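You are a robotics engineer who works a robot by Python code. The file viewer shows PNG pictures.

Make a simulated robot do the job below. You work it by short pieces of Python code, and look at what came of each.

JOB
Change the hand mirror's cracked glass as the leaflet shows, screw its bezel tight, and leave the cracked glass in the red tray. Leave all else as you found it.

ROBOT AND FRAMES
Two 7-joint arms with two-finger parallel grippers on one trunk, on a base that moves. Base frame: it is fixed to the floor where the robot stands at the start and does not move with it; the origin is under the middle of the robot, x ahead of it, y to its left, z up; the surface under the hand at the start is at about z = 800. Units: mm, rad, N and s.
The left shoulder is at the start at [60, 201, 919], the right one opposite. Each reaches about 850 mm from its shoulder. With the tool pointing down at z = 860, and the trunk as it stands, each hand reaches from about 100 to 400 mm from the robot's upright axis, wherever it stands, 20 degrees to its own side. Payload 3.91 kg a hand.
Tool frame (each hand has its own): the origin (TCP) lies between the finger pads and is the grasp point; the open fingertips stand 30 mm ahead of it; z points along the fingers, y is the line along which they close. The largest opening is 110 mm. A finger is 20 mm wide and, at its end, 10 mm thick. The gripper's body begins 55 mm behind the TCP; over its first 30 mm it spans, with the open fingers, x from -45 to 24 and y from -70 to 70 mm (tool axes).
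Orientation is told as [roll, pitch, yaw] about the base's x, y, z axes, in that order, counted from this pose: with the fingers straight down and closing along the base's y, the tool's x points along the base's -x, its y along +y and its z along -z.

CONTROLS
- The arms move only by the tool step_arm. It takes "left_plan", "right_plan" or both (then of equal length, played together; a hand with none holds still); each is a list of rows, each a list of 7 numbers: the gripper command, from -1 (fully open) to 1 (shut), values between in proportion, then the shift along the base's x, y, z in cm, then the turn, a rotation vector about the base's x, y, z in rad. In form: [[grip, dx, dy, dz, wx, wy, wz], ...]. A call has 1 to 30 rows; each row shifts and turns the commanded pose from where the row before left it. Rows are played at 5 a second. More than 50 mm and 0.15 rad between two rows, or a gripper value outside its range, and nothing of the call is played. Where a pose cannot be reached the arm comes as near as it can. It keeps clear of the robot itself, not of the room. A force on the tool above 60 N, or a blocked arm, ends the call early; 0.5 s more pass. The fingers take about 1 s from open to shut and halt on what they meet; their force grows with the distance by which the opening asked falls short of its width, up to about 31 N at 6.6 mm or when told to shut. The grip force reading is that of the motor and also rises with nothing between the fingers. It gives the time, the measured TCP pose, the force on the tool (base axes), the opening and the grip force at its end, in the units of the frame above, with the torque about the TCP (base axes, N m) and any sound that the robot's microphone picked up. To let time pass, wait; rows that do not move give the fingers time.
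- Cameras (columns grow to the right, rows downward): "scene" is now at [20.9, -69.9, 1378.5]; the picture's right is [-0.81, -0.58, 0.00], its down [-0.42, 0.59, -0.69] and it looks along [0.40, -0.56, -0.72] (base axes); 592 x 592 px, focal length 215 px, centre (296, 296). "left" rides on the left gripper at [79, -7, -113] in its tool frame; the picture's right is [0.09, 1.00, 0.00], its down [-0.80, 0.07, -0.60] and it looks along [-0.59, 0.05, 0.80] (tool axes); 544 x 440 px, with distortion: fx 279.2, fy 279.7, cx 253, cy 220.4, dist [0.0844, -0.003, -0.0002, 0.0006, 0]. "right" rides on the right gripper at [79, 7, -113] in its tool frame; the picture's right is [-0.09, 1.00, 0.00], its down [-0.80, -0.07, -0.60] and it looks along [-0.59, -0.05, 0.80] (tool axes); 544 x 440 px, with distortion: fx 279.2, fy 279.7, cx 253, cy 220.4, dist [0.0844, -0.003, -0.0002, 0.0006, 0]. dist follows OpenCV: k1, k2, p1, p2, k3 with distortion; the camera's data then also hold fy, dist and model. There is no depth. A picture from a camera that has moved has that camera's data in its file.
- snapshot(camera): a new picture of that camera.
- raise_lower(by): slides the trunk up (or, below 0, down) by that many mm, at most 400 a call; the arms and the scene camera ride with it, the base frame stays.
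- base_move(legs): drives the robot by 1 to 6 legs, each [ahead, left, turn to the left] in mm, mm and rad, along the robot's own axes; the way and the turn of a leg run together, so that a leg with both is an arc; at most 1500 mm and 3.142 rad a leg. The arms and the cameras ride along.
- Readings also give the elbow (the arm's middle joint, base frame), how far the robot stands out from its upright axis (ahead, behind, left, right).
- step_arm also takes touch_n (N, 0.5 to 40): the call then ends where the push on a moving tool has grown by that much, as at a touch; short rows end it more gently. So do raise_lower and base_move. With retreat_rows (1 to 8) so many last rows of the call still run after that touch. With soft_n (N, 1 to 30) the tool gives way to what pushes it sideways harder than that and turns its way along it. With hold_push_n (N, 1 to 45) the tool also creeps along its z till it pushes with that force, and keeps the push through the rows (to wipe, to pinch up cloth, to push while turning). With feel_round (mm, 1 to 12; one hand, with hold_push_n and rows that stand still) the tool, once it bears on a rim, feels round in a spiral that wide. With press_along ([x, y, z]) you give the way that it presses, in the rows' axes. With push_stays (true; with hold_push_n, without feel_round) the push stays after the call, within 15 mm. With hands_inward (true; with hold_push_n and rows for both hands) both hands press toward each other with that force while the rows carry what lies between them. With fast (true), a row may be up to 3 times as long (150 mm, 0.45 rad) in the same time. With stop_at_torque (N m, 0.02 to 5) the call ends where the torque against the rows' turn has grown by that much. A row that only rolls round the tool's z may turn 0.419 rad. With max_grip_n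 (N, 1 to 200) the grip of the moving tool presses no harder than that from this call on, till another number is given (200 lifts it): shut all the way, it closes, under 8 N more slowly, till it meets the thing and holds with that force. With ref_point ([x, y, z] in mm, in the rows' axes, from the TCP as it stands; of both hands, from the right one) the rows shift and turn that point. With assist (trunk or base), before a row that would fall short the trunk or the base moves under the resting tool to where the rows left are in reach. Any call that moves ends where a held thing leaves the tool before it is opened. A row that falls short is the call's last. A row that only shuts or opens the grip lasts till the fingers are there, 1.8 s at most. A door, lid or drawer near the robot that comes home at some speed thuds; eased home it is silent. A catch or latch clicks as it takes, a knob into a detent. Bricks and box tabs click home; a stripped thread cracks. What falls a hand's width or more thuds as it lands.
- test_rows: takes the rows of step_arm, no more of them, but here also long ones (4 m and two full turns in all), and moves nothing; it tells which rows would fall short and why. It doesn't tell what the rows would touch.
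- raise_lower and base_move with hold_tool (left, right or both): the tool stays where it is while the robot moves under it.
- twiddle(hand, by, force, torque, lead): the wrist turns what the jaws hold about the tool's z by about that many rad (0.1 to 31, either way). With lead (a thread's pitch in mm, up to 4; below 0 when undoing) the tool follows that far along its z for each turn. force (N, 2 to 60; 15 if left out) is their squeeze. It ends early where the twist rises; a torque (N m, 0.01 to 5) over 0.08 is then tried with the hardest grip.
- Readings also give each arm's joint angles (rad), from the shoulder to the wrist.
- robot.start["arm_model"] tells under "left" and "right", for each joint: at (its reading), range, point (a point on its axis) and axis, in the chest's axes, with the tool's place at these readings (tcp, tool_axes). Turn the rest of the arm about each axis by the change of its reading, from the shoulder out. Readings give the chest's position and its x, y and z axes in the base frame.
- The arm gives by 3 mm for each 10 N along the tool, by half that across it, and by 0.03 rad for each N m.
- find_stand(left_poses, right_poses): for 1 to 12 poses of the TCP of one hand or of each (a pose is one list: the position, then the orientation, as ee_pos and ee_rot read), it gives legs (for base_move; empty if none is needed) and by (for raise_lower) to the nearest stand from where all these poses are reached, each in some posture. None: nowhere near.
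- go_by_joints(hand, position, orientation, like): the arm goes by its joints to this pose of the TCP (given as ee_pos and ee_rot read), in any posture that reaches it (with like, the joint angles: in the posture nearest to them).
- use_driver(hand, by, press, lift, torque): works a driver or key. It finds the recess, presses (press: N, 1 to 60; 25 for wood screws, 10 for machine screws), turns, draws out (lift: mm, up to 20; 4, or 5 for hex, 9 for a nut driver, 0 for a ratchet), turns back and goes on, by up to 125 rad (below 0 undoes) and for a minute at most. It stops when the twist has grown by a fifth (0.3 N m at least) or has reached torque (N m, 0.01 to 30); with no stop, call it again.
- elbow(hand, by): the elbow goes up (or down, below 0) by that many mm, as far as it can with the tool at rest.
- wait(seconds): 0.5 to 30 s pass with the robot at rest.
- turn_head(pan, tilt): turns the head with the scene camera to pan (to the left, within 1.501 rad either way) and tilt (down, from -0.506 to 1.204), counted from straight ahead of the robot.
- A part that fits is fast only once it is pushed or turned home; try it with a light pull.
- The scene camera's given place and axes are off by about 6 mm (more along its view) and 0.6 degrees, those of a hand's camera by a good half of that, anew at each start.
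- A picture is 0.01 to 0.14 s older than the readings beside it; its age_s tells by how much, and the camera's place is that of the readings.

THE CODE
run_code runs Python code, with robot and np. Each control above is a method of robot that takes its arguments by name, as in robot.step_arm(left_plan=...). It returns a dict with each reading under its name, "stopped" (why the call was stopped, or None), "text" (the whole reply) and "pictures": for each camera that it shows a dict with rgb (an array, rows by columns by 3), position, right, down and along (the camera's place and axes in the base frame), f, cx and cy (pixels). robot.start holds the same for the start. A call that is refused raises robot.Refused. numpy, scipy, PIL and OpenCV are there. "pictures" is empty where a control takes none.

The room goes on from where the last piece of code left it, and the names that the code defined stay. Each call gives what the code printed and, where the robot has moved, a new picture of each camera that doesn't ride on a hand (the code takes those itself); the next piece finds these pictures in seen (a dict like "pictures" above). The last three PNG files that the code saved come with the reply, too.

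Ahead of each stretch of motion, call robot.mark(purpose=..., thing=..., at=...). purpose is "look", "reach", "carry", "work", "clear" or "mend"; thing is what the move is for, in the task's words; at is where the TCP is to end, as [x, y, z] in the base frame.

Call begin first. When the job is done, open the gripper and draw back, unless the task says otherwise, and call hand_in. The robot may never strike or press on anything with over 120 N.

Request:
begin()

```text
The code runs in /workdir/runs/start0.
clock: 0.0
left_ee_pos: [438.7, -74.7, 975.0]
left_ee_rot: [0.003, 0.001, -0.001]
left_force: [1.3, -0.6, 0.0]
left_torque: [0.02, 0.03, 0.0]
left_finger_gap: 110.0
left_finger_force: 0.0
left_joint angles: [-0.757, 0.709, -0.026, 1.206, -0.241, 1.47, 0.791]
left_elbow: [223.5, 145.4, 1210.7]
right_ee_pos: [310.0, -410.7, 943.2]
right_ee_rot: [0.002, 0.001, -0.001]
right_force: [-0.2, 0.0, 0.1]
right_torque: [-0.01, 0.03, 0.02]
right_finger_gap: 110.0
right_finger_force: 0.1
right_joint angles: [0.328, -0.099, -0.099, 1.829, -0.342, 1.278, -0.351]
right_elbow: [28.0, -304.7, 1240.7]
trunk travel left (down, up): [-363.0, 227.0]
robot x, y, heading: [2.6, 0.9, -0.004]
stands out: [492.0, 287.0, 298.0, 480.0]
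chest position: [0.3, -1.8, 919.2]
chest axes: [[1.0, 0.0, -0.0013], [0.0, 1.0, 0.0011], [0.0013, -0.0011, 1.0]]
head pan, tilt: [-0.948, 0.81]
at 0 s; pictures: scene
```

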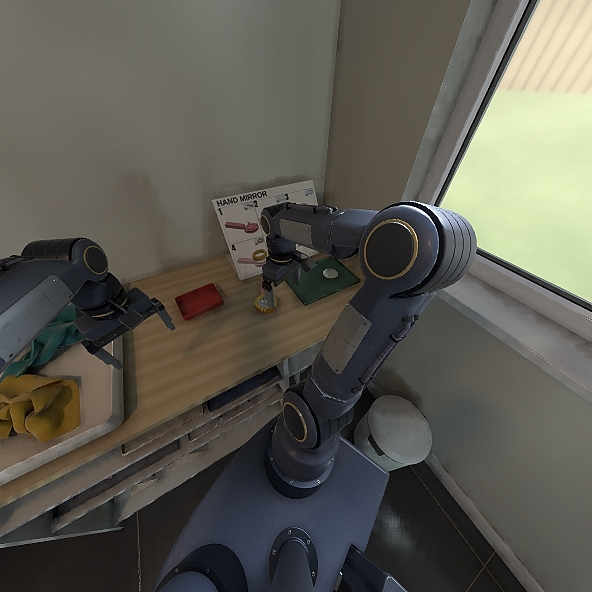

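```python
from PIL import Image
import cv2, json
def save(p,name,scale=2,box=None):
    im=Image.fromarray(np.asarray(p['rgb']).astype(np.uint8))
    if box: im=im.crop(box)
    im=im.resize((int(im.width*scale),int(im.height*scale)),Image.LANCZOS)
    im.save(name)
print(robot.start.keys())
print(robot.start['arm_model'])
S0=robot.start['pictures']['scene']
r=robot.snapshot(camera='right'); R0=r['pictures']['right']
l=robot.snapshot(camera='left'); L0=l['pictures']['left']
print({k:v for k,v in R0.items() if k!='rgb'})
save(S0,'s.png',5,(160,165,380,345))
save(R0,'r.png');save(L0,'l.png')
```

```text
dict_keys(['stopped', 'text', 'clock', 'left_ee_pos', 'left_ee_rot', 'left_force', 'left_torque', 'left_finger_gap', 'left_finger_force', 'left_joint angles', 'left_elbow', 'right_ee_pos', 'right_ee_rot', 'right_force', 'right_torque', 'right_finger_gap', 'right_finger_force', 'right_joint angles', 'right_elbow', 'trunk travel left (down, up)', 'robot x, y, heading', 'stands out', 'chest position', 'chest axes', 'head pan, tilt', 'pictures', 'arm_model'])
{'left': {'at': [-0.75835, 0.70878, -0.02583, 1.2062, -0.24155, 1.46939, 0.79063], 'range': [[-2.25147, 2.25147], [-1.46608, 2.05949], [-2.56563, 2.56563], [0.03491, 2.6529], [-2.86234, 2.86234], [-2.00713, 2.00713], [-3.00197, 3.00197]], 'point': [[59.0, 147.1, -151.0], [58.8, 202.4, 0.1], [106.6, 186.3, 88.0], [218.1, 148.6, 293.3], [288.0, 78.0, 283.4], [436.5, -72.1, 262.3], [436.7, -72.2, 192.3]], 'axis': [[-0.0012, 0.3439, 0.939], [0.688, 0.6817, -0.2488], [-0.4715, 0.1593, -0.8674], [0.6735, 0.7, -0.2376], [-0.7, 0.7072, 0.0992], [0.7108, 0.7034, 0.0004], [-0.0018, 0.0012, 1.0]], 'slides': [False, False, False, False, False, False, False], 'tcp': [436.9, -72.3, 57.3], 'tool_axes': [[-1.0, 0.0, -0.0018], [0.0, 1.0,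 -0.0012], [0.0018, -0.0012, -1.0]]}, 'right': {'at': [0.32812, -0.09913, -0.09983, 1.82893, -0.34226, 1.27723, -0.35064], 'range': [[-2.25147, 2.25147], [-1.46608, 2.05949], [-2.56563, 2.56563], [0.03491, 2.6529], [-2.86234, 2.86234], [-2.00713, 2.00713], [-3.00197, 3.00197]], 'point': [[59.0, -145.4, -150.7], [58.8, -200.4, 0.5], [49.1, -231.9, 96.4], [26.7, -305.3, 320.2], [116.5, -338.1, 291.5], [307.3, -407.9, 230.6], [307.4, -408.0, 160.6]], 'axis': [[0.0012, 0.3419, -0.9398], [0.3219, 0.8896, 0.3241], [-0.095, -0.3102, 0.9459], [0.4142, 0.8518, 0.3209], [0.8995, -0.3291, -0.2874], [0.3434, 0.9392, -0.0006], [0.0017, -0.0013, -1.0]], 'slides': [False, False, False, False, False, False, False], 'tcp': [307.7, -408.2, 25.6], 'tool_axes': [[-1.0, -0.0001, -0.0017], [-0.0001, 1.0, -0.0013], [0.0017, -0.0013, -1.0]]}}
{'position': array([ 231.5, -403.6, 1056.6]), 'right': array([0.0874, 0.9961, 0.001 ]), 'down': array([ 0.8018, -0.0709,  0.5934]), 'along': array([ 0.5912, -0.051 , -0.8049]), 'f': 279.2, 'cx': 253.0, 'cy': 220.4, 'fy': 279.7, 'dist': array([ 0.0844, -0.003 , -0.0002,  0.0006,  0.    ]), 'model': 'radial', 'age_s': 0.039}
at 0 s; pictures: s.png, r.png, l.png
```

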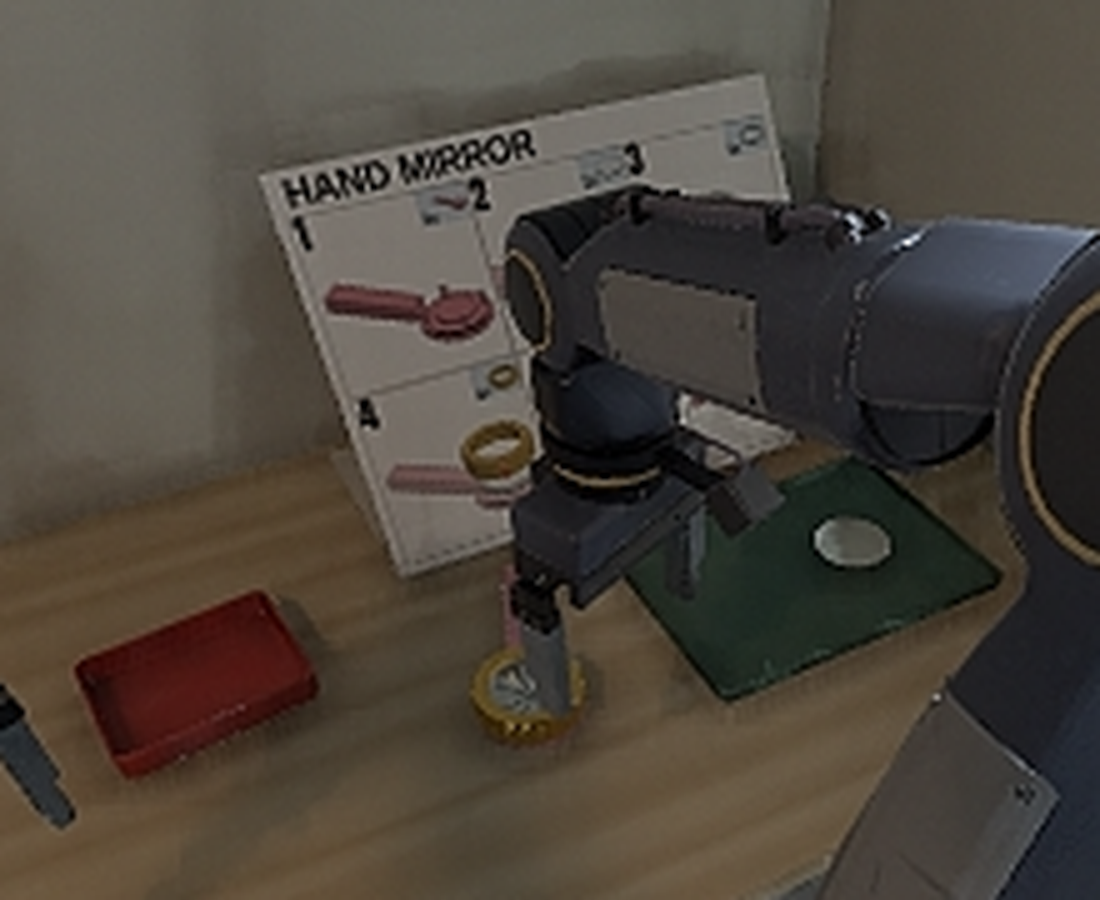

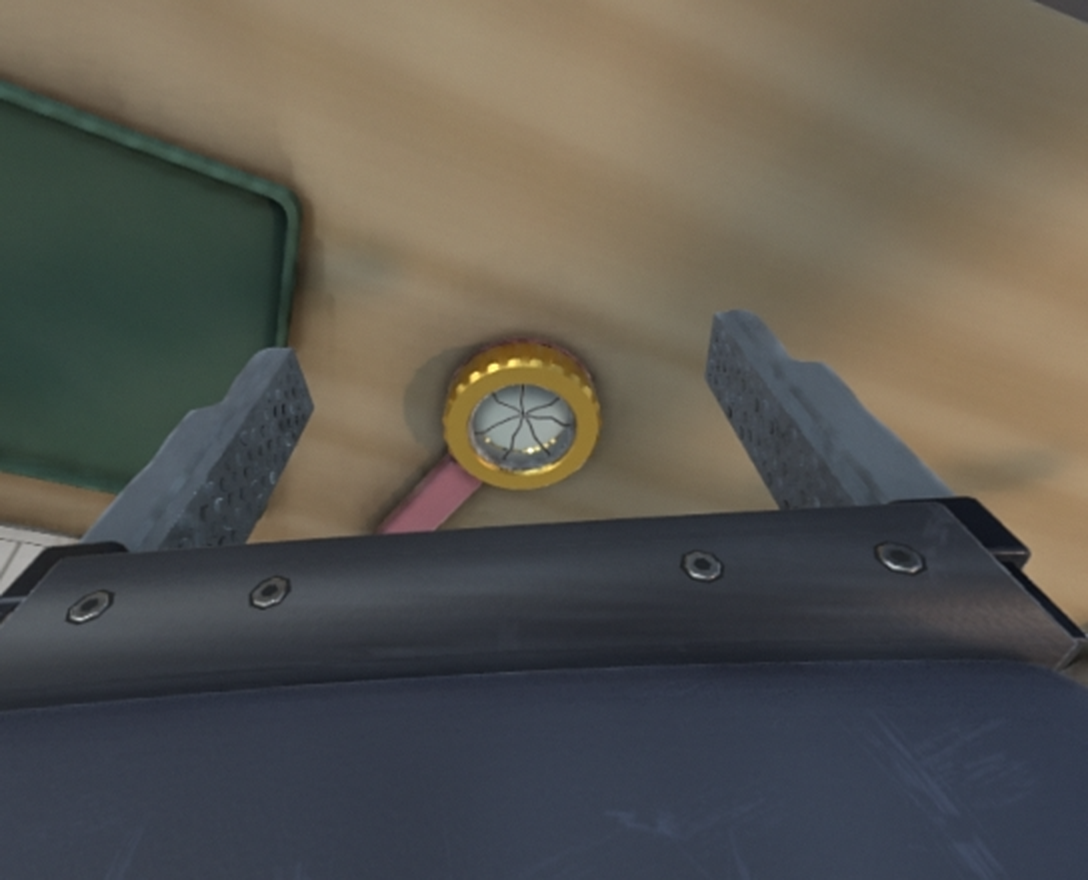

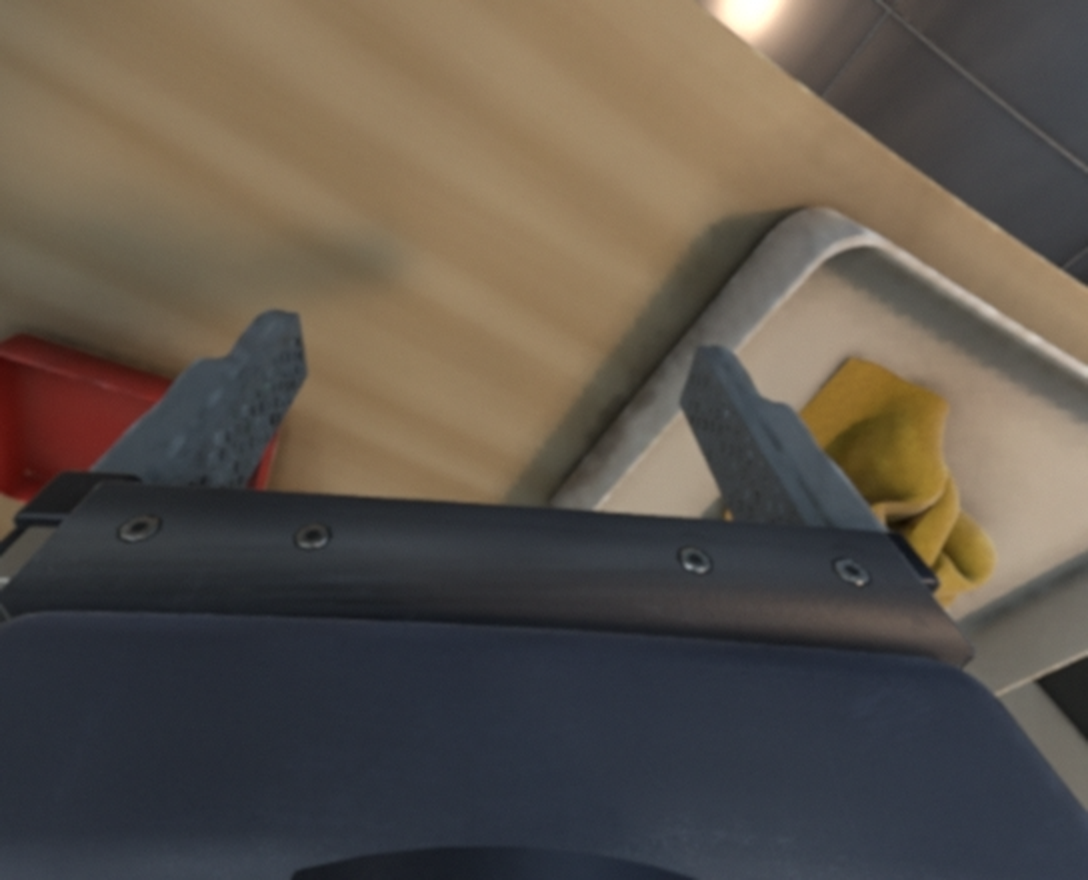

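```python
from scipy.spatial.transform import Rotation as Rot
def KD(p):
    K=np.array([[p['f'],0,p['cx']],[0,p.get('fy',p['f']),p['cy']],[0,0,1.]])
    return K,np.array(p.get('dist',np.zeros(5)),float)
def Rc(p): return np.stack([p['right'],p['down'],p['along']],1).astype(float)
def ray(p,u,v):
    K,D=KD(p)
    n=cv2.undistortPoints(np.array([[[u,v]]],float),K,D)[0,0]
    d=Rc(p)@np.array([n[0],n[1],1]); return np.array(p['position'],float),d/np.linalg.norm(d)
def onz(p,u,v,z):
    o,d=ray(p,u,v); return o+d*(z-o[2])/d[2]
def proj(p,X):
    X=np.atleast_2d(np.array(X,float)); K,D=KD(p)
    c=(X-np.array(p['position']))@Rc(p)
    return cv2.projectPoints(c,np.zeros(3),np.zeros(3),K,D)[0][:,0]
def tri(obs):
    A=np.zeros((3,3));b=np.zeros(3);rs=[]
    for p,u,v in obs:
        o,d=ray(p,u,v);M=np.eye(3)-np.outer(d,d);A+=M;b+=M@o;rs.append((M,o))
    X=np.linalg.solve(A,b);return X,[float(np.linalg.norm(M@(X-o))) for M,o in rs]
np.set_printoptions(precision=3,suppress=True,linewidth=150)
def s5(u,v): return 160+u/5-0.4,165+v/5-0.4
for n,(u,v),z in [('leaf BL',(403,577),800),('leaf BR',(800,440),800),('bezel',(527,688),825),('handle end',(510,570),812),('new glass',(852,542),805),('mat1',(728,698),803),('mat2',(1002,575),803),('mat3',(865,455),803),('tray1',(78,662),818),('tray2',(262,592),818),('tray3',(318,675),818),('tray4',(125,760),818)]:
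    print(n,onz(S0,*s5(u,v),z))
print(tri([(S0,*s5(527,688)),(R0,261,213)]))
print(onz(R0,261,213,825),onz(R0,222,210,825),onz(R0,301,208,825))
print(onz(R0,204,266,812),onz(R0,232,237,812))
save(R0,'r.png',8,(180,150,320,280))
save(S0,'s.png',12,(240,255,350,325))
print({k:v for k,v in S0.items() if k!='rgb'})
```

```text
leaf BL [ 573.206 -458.446  800.   ]
leaf BR [ 413.287 -802.907  800.   ]
bezel [ 397.021 -411.01   825.   ]
handle end [ 499.372 -505.244  812.   ]
new glass [ 301.077 -699.429  805.   ]
mat1 [ 289.432 -500.794  803.   ]
mat2 [ 185.239 -735.921  803.   ]
mat3 [ 351.877 -813.47   803.   ]
tray1 [ 679.05  -246.946  818.   ]
tray2 [ 630.908 -371.688  818.   ]
tray3 [ 529.965 -338.466  818.   ]
tray4 [ 574.475 -212.968  818.   ]
(array([ 393.993, -409.437,  826.55 ]), [1.6338492089373178, 1.6338492089374377])
[ 393.083 -409.411  825.   ] [ 386.    -448.085  825.   ] [ 390.574 -369.353  825.   ]
[ 475.171 -485.244  812.   ] [ 432.379 -444.934  812.   ]
{'position': array([  20.9,  -69.9, 1378.5]), 'right': array([-0.812, -0.583,  0.   ]), 'down': array([-0.423,  0.589, -0.689]), 'along': array([ 0.401, -0.56 , -0.725]), 'f': 215.3, 'cx': 296.0, 'cy': 296.0, 'age_s': 0.034}
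at 0 s; pictures: r.png, s.png
```

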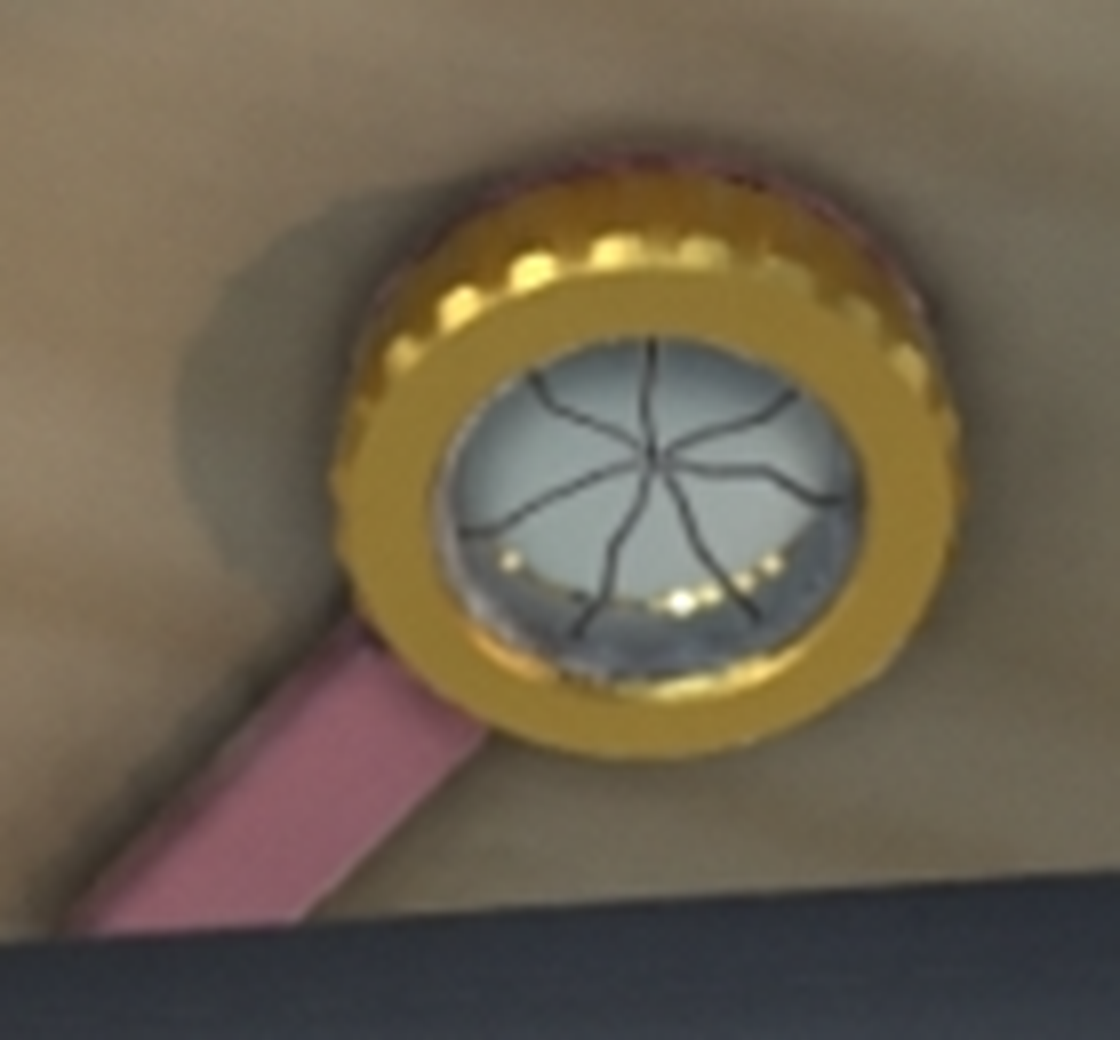

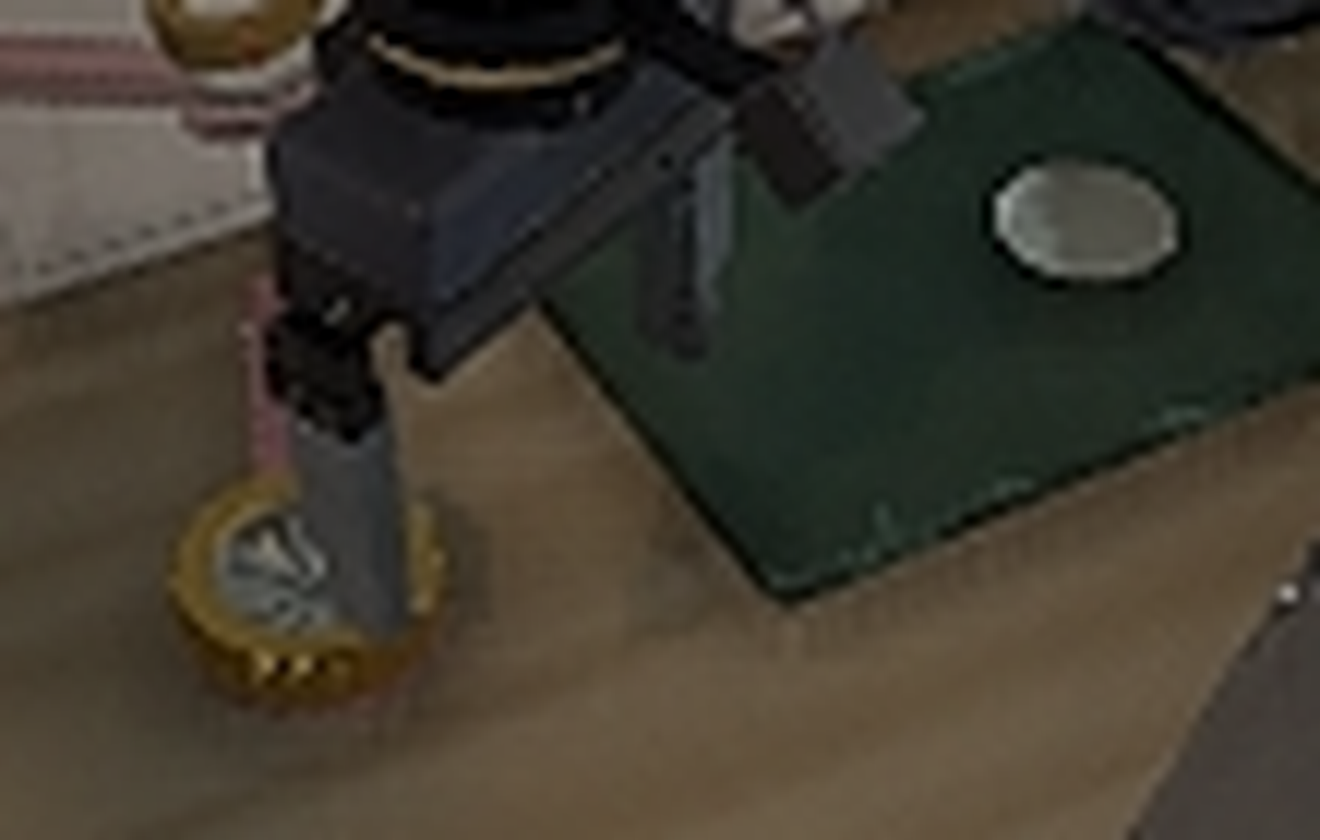

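```python
BL=onz(S0,*s5(403,577),800);BR=onz(S0,*s5(800,440),800)
e=(BR-BL)/np.linalg.norm(BR-BL)
o,d=ray(S0,*s5(260,175));TL=o+d*((BL-o)@e)/(d@e)
TR=onz(S0,*s5(762,73),TL[2]);BR2=BL+(TR-TL)
print(BL,TL,TR,BR2,e)
R00=np.diag([-1.,1,-1])
def Rtool(rpy): return Rot.from_euler('xyz',rpy).as_matrix()@R00
def rpy_of(R): return Rot.from_matrix(R@R00.T).as_euler('xyz')
ST=dict(robot.start)
def upd(r):
    for k,v in r.items():
        if k not in('pictures',): ST[k]=v
    return r
def pose(h): return np.array(ST[h+'_ee_pos'],float),Rtool(ST[h+'_ee_rot'])
CAM={}
for h,p in(('right',R0),('left',L0)):
    P,R=pose(h);CAM[h]=(R.T@(p['position']-P),R.T@Rc(p))
def fakecam(h,P,R):
    t,M=CAM[h];M=R@M
    q={k:R0[k] for k in('f','fy','cx','cy','dist')};q.update(position=np.array(P)+R@t,right=M[:,0],down=M[:,1],along=M[:,2]);return q
for P,rpy in[([390,-550,1040],[0,-0.85,-0.45]),([380,-530,1020],[0,-0.9,-0.5]),([370,-520,1000],[0,-0.95,-0.55]),([370,-520,1000],[0,-1.1,-0.55])]:
    c=fakecam('right',P,Rtool(rpy));print(P,rpy,c['position']);print(proj(c,[BL,TL,TR,BR2,[301,-699,805],[499,-505,812]]).round().tolist())
def rows_to(P0,R0_,P1,R1,g,n=None,mm=40,rad=0.13,ease=False):
    P0=np.array(P0,float);P1=np.array(P1,float)
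    w=Rot.from_matrix(R1@R0_.T).as_rotvec()
    if n is None: n=int(max(1,np.ceil(np.linalg.norm(P1-P0)/mm),np.ceil(np.linalg.norm(w)/rad)))
    return [[float(g)]+list(map(float,(P1-P0)/10/n))+list(map(float,w/n)) for _ in range(n)]
rows=rows_to(*pose('right'),[380,-530,1020],Rtool([0,-0.95,-0.5]),-1)
print(robot.test_rows(right_plan=rows)['text'])
```

```text
[ 573.206 -458.446  800.   ] [ 715.557 -524.533 1060.173] [ 537.892 -906.324 1060.173] [ 395.541 -840.236  800.   ] [-0.421 -0.907  0.   ]
[390, -550, 1040] [0, -0.85, -0.45] [ 269.779 -483.877 1055.715]
[[423.0, -50.0], [379.0, 240.0], [97.0, 258.0], [-17.0, 3.0], [-188.0, -312.0], [355.0, -83.0]]
[380, -530, 1020] [0, -0.9, -0.5] [ 262.695 -457.657 1028.847]
[[416.0, -34.0], [377.0, 244.0], [111.0, 260.0], [-2.0, 32.0], [-153.0, -198.0], [342.0, -55.0]]
[370, -520, 1000] [0, -0.95, -0.55] [ 256.227 -441.743 1001.958]
[[423.0, -24.0], [383.0, 246.0], [128.0, 259.0], [19.0, 52.0], [-112.0, -120.0], [345.0, -34.0]]
[370, -520, 1000] [0, -1.1, -0.55] [ 257.298 -442.4    981.329]
[[448.0, -89.0], [380.0, 216.0], [127.0, 229.0], [-15.0, 4.0], [-215.0, -218.0], [357.0, -98.0]]
every row is in reach
at 0 s; pictures: scene
```

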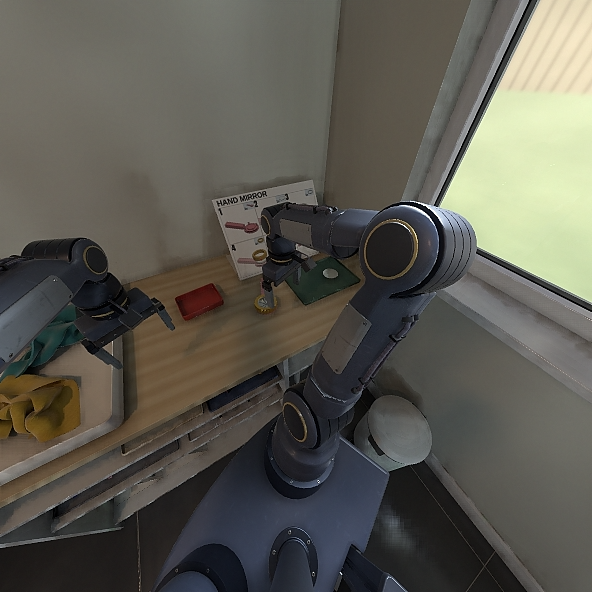

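```python
def brief(r,hs=('left','right')):
    print('stopped:',r.get('stopped'),'clock',r.get('clock'))
    for h in hs:
        print(h,r[h+'_ee_pos'],r[h+'_ee_rot'],'F',r[h+'_force'],'T',r[h+'_torque'],'gap',r[h+'_finger_gap'],'gf',r[h+'_finger_force'],'q',r[h+'_joint angles'],'elb',r[h+'_elbow'])
    known=('clock','left_','right_','trunk travel','robot x','stands out','chest ','head pan')
    for ln in r['text'].splitlines():
        if not ln.startswith(known): print('  |',ln)
def snap(c): return robot.snapshot(camera=c)['pictures'][c]
P1=[355,-520,995];rp=[0,-0.87,-0.66]
c=fakecam('right',P1,Rtool(rp));print(proj(c,[BL,TL,TR,BR2]).round().tolist())
rows=rows_to(*pose('right'),P1,Rtool(rp),-1)
t=robot.test_rows(right_plan=rows)['text'];print(t)
if 'every row' in t:
    robot.mark(purpose='look',thing='leaflet',at=P1)
    r=upd(robot.step_arm(right_plan=rows));brief(r)
    R1=snap('right');S1=snap('scene')
    Image.fromarray(R1['rgb']).crop((0,0,500,290)).rotate(180).resize((1500,870),Image.LANCZOS).save('r.png')
    save(S1,'s.png',5,(160,165,380,345))
```

```text
[[446.0, -1.0], [420.0, 265.0], [163.0, 273.0], [83.0, 95.0]]
every row is in reach
stopped: None clock 3.0
left [439.0, -74.8, 975.3] [0.003, 0.001, -0.001] F [0.3, -0.2, 0.1] T [0.01, 0.02, 0.01] gap 110.0 gf 0.1 q [-0.757, 0.712, -0.026, 1.201, -0.241, 1.473, 0.789] elb [223.5, 145.4, 1210.7]
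right [354.3, -518.8, 996.4] [-0.005, -0.867, -0.658] F [-0.2, -0.1, 0.0] T [-0.03, 0.0, -0.02] gap 110.0 gf 0.1 q [0.597, -0.272, -0.058, 2.016, -0.541, 0.337, 0.272] elb [-12.7, -263.7, 1241.6]
  | right joints allow a turn about the tool's z of: [4.189, -3.84]
at 3 s; pictures: scene, r.png, s.png
```

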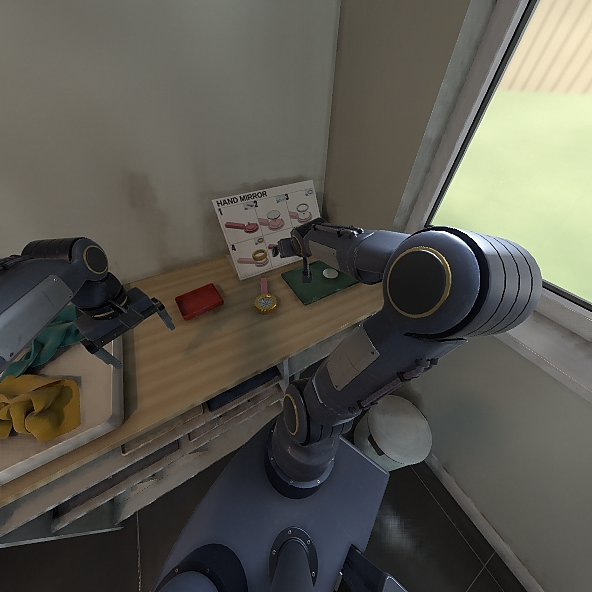

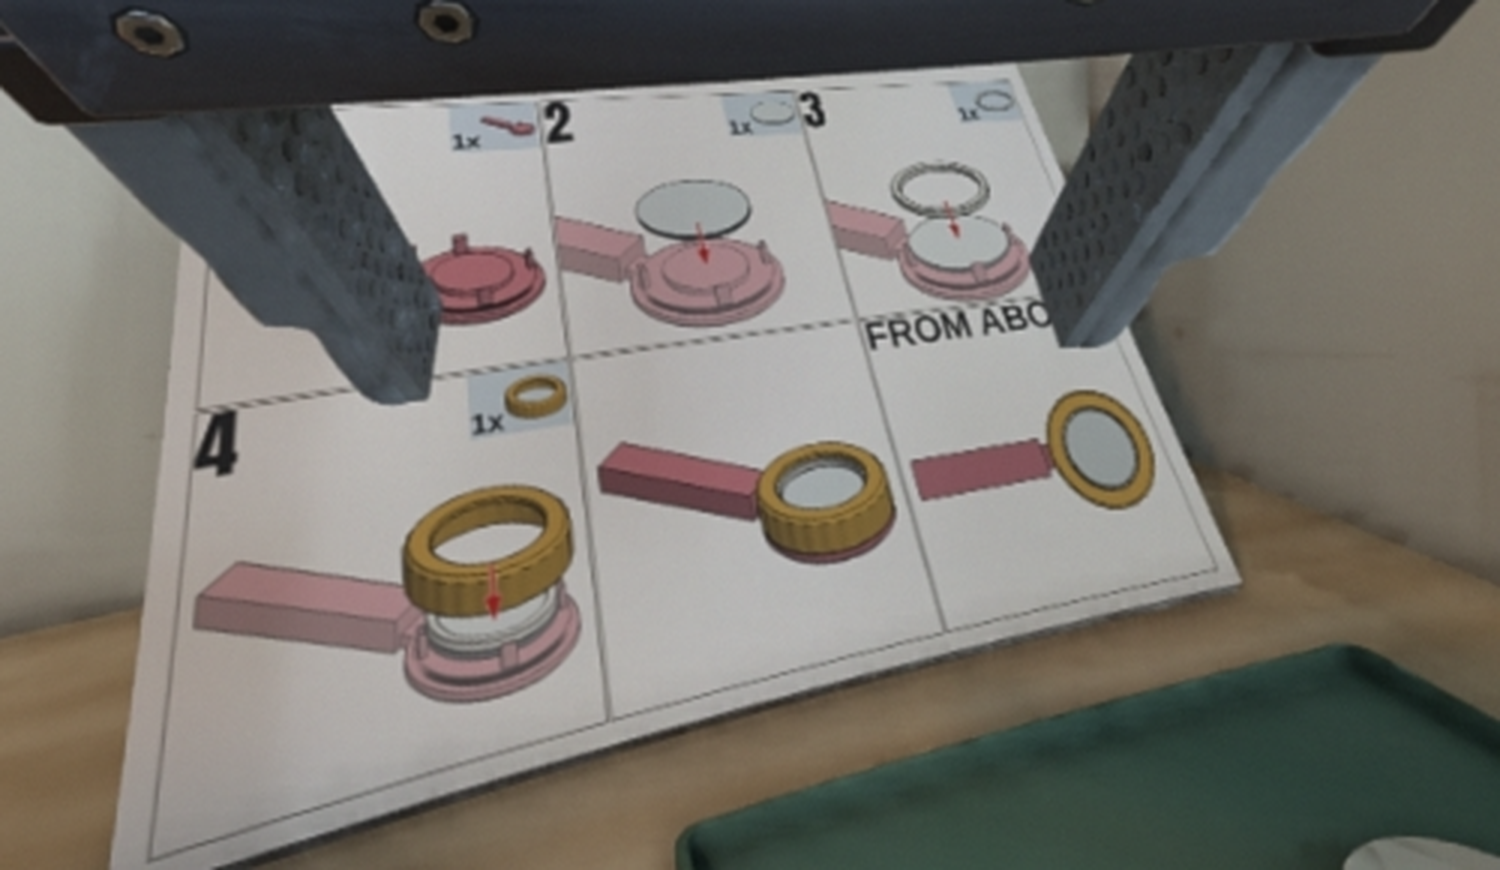

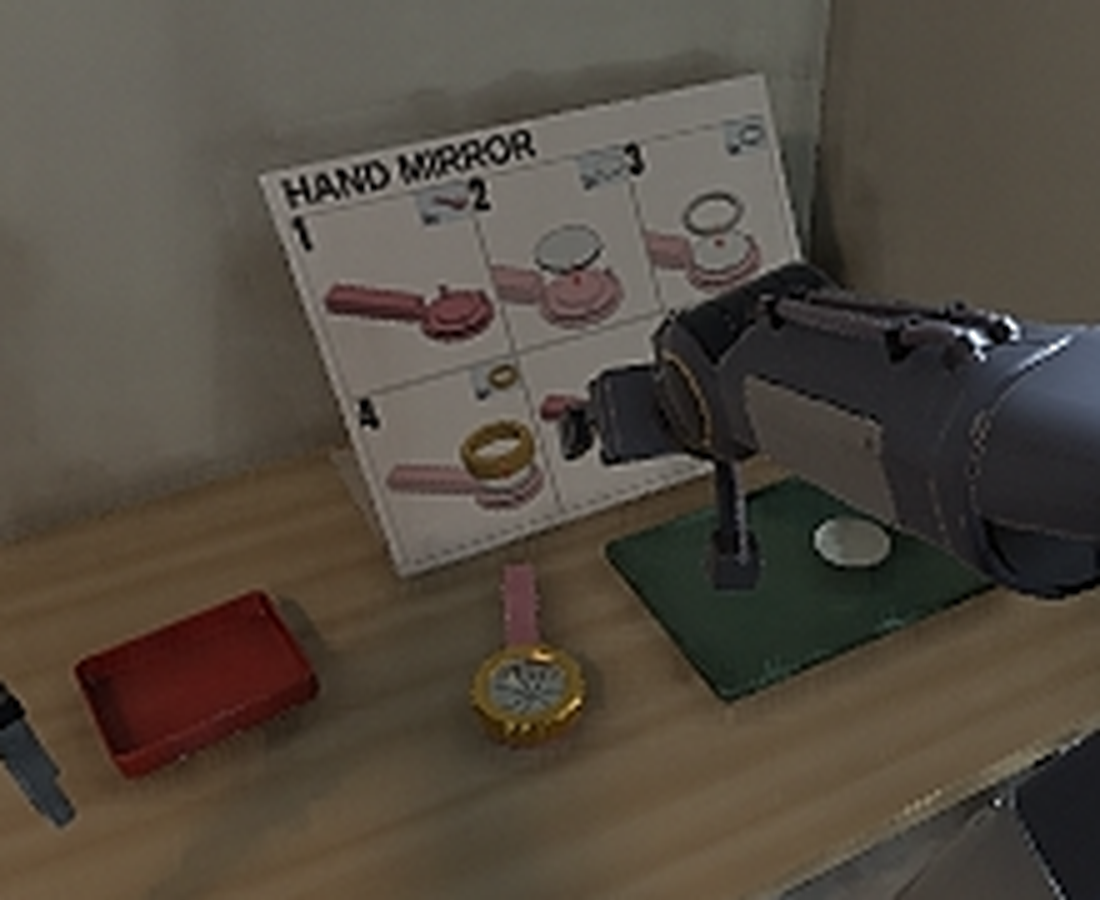

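```python
def snapN(c,n=6):
    ps=[snap(c) for _ in range(n)]
    p=dict(ps[-1]);p['rgb']=np.mean([q['rgb'].astype(np.float32) for q in ps],0).round().astype(np.uint8);return p
R1=snapN('right',8);S1=snapN('scene',8)
def r3(u,v): return 499.5-u/3,289.5-v/3
# triangulate leaflet points
for n,a,b in[('TR',s5(762,73),r3(1018,66)),('mid',s5(513,355),r3(570,357)),('botmid',s5(560,513),r3(609,720)),('matc',s5(606,545),r3(676,830)),('top23',s5(622,145),r3(798,92))]:
    print(n,tri([(S1,*a),(R1,*b)]))
up=(TL-BL)/np.linalg.norm(TL-BL)
def rect(p,O,ex,ey,x0,x1,y0,y1,s):
    xs=np.arange(x0,x1,1/s);ys=np.arange(y1,y0,-1/s)
    X,Y=np.meshgrid(xs,ys);Pw=np.array(O)+X[...,None]*np.array(ex)+Y[...,None]*np.array(ey)
    c=(Pw-np.array(p['position']))@Rc(p);x=c[...,0]/c[...,2];y=c[...,1]/c[...,2]
    K,D=KD(p);r2=x*x+y*y;f=1+D[0]*r2+D[1]*r2*r2
    xd=x*f+2*D[2]*x*y+D[3]*(r2+2*x*x);yd=y*f+D[2]*(r2+2*y*y)+2*D[3]*x*y
    return cv2.remap(p['rgb'],(K[0,0]*xd+K[0,2]).astype(np.float32),(K[1,1]*yd+K[1,2]).astype(np.float32),cv2.INTER_LANCZOS4)
Image.fromarray(rect(R1,BL,e,up,60,440,130,300,4)).save('a.png')
Image.fromarray(rect(R1,BL,e,up,0,290,0,150,5)).save('b.png')
Image.fromarray(rect(R1,BL,e,up,270,440,0,150,6)).save('c.png')
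```

```text
TR (array([ 548.903, -931.489, 1051.403]), [3.7632690047234902, 3.7632690047234716])
mid (array([ 573.352, -609.074,  924.475]), [1.4753851197822483, 1.4753851197822514])
botmid (array([ 513.99 , -582.428,  808.751]), [2.5088238569438395, 2.5088238569437755])
matc (array([ 449.438, -564.329,  818.003]), [2.8882967996461546, 2.8882967996462385])
top23 (array([ 576.035, -761.285, 1038.322]), [0.5467531272165431, 0.5467531272164764])
at 3 s; pictures: a.png, b.png, c.png
```

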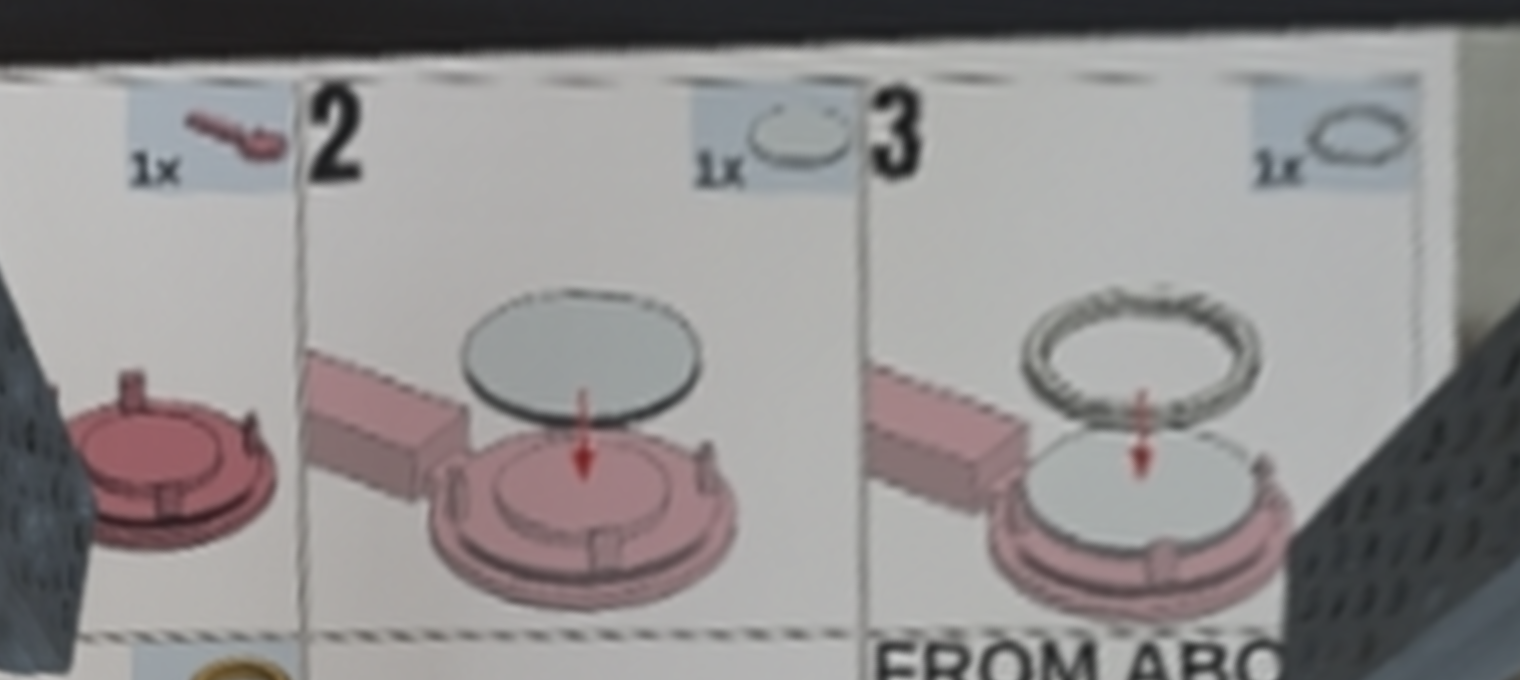

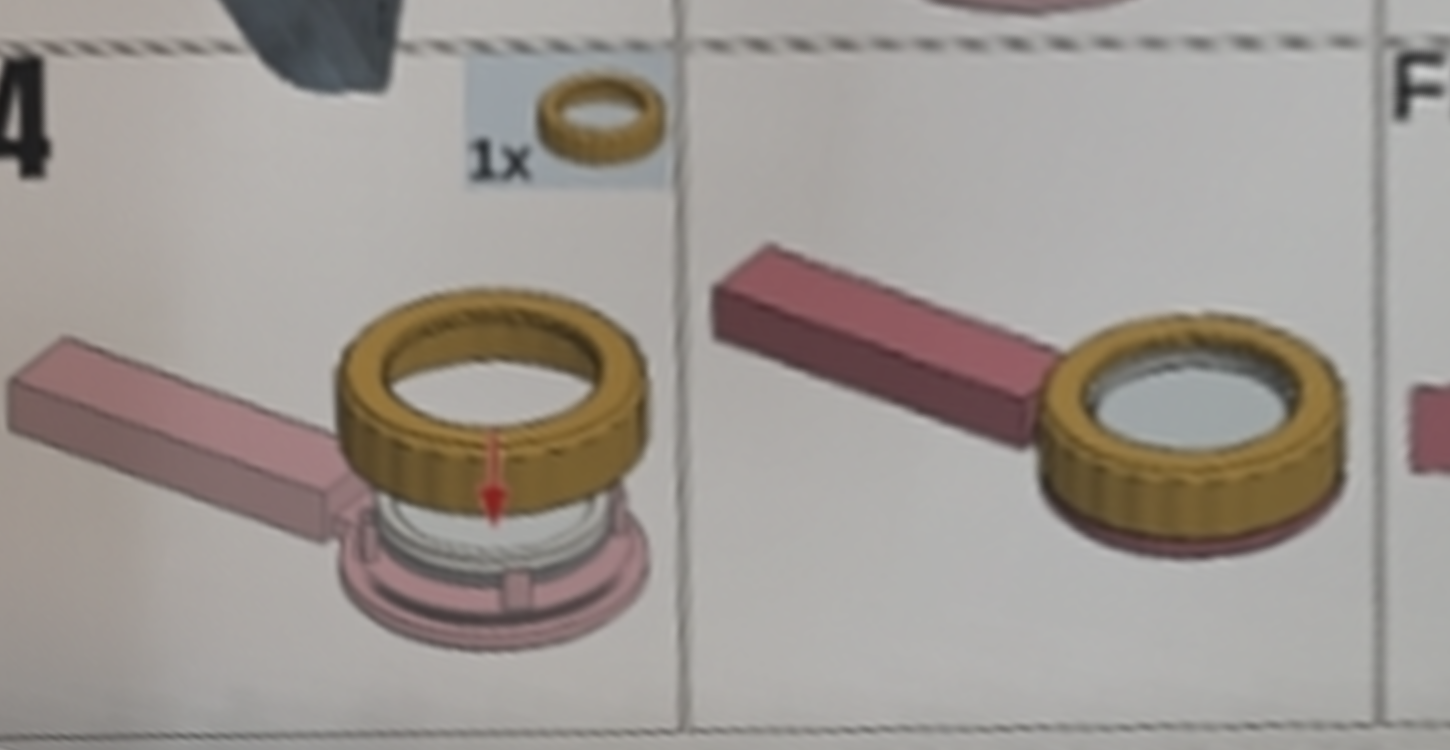

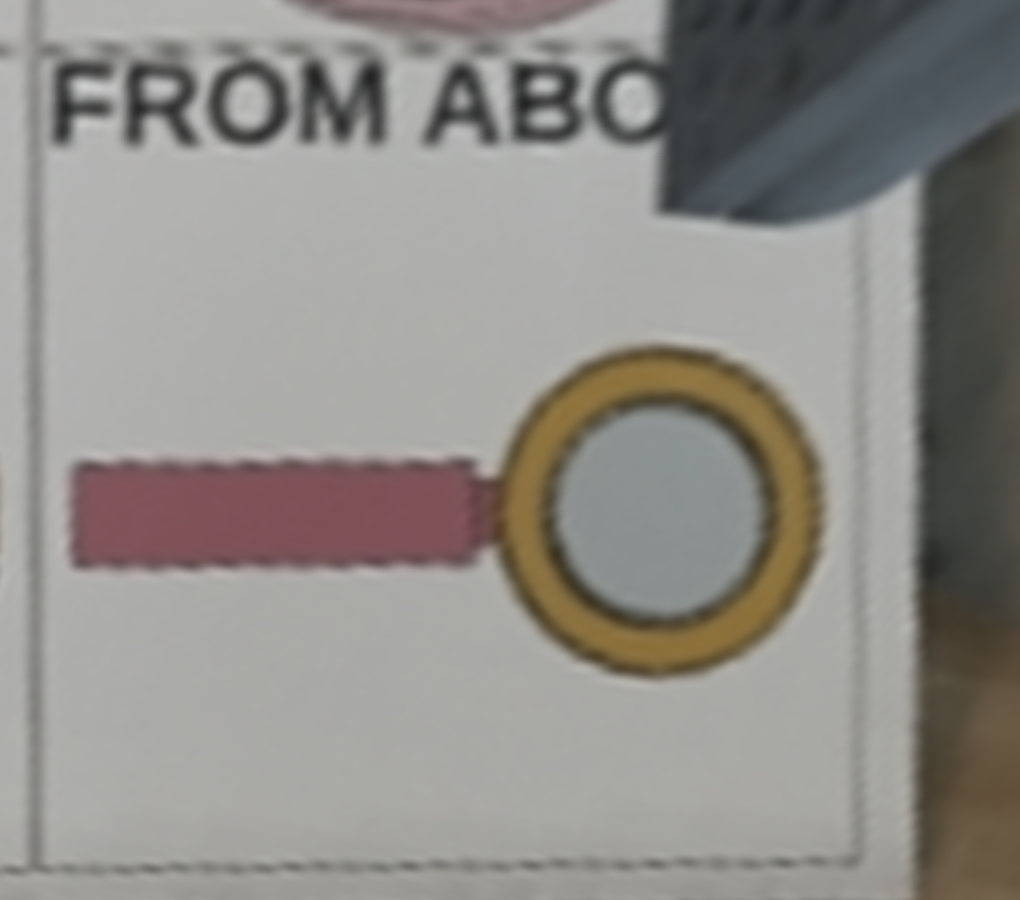

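```python
from PIL import ImageDraw
def top(p,z,x0,x1,y0,y1,s,grid=50,gain=1.0):
    im=rect(p,[0,0,z],[1,0,0],[0,1,0],x0,x1,y0,y1,s)
    im=Image.fromarray(np.clip(im*gain,0,255).astype(np.uint8));d=ImageDraw.Draw(im)
    if grid:
        for x in range(int(np.ceil(x0/grid)*grid),int(x1),grid):
            d.text(((x-x0)*s+2,2),str(x),fill=(0,255,255))
            for y in range(int(np.ceil(y0/grid)*grid),int(y1),grid):
                u,v=(x-x0)*s,(y1-y)*s;d.line([u-3,v,u+3,v],fill=(0,255,255));d.line([u,v-3,u,v+3],fill=(0,255,255))
        for y in range(int(np.ceil(y0/grid)*grid),int(y1),grid): d.text((2,(y1-y)*s),str(y),fill=(0,255,255))
    return im
top(S1,816,100,800,-850,100,1.3,gain=1.6).save('a.png')
top(R0,816,300,520,-560,-340,5,10).save('b.png')
top(S1,816,330,700,-560,-180,3,20,gain=1.6).save('c.png')
```

```text
at 3 s; pictures: a.png, b.png, c.png
```

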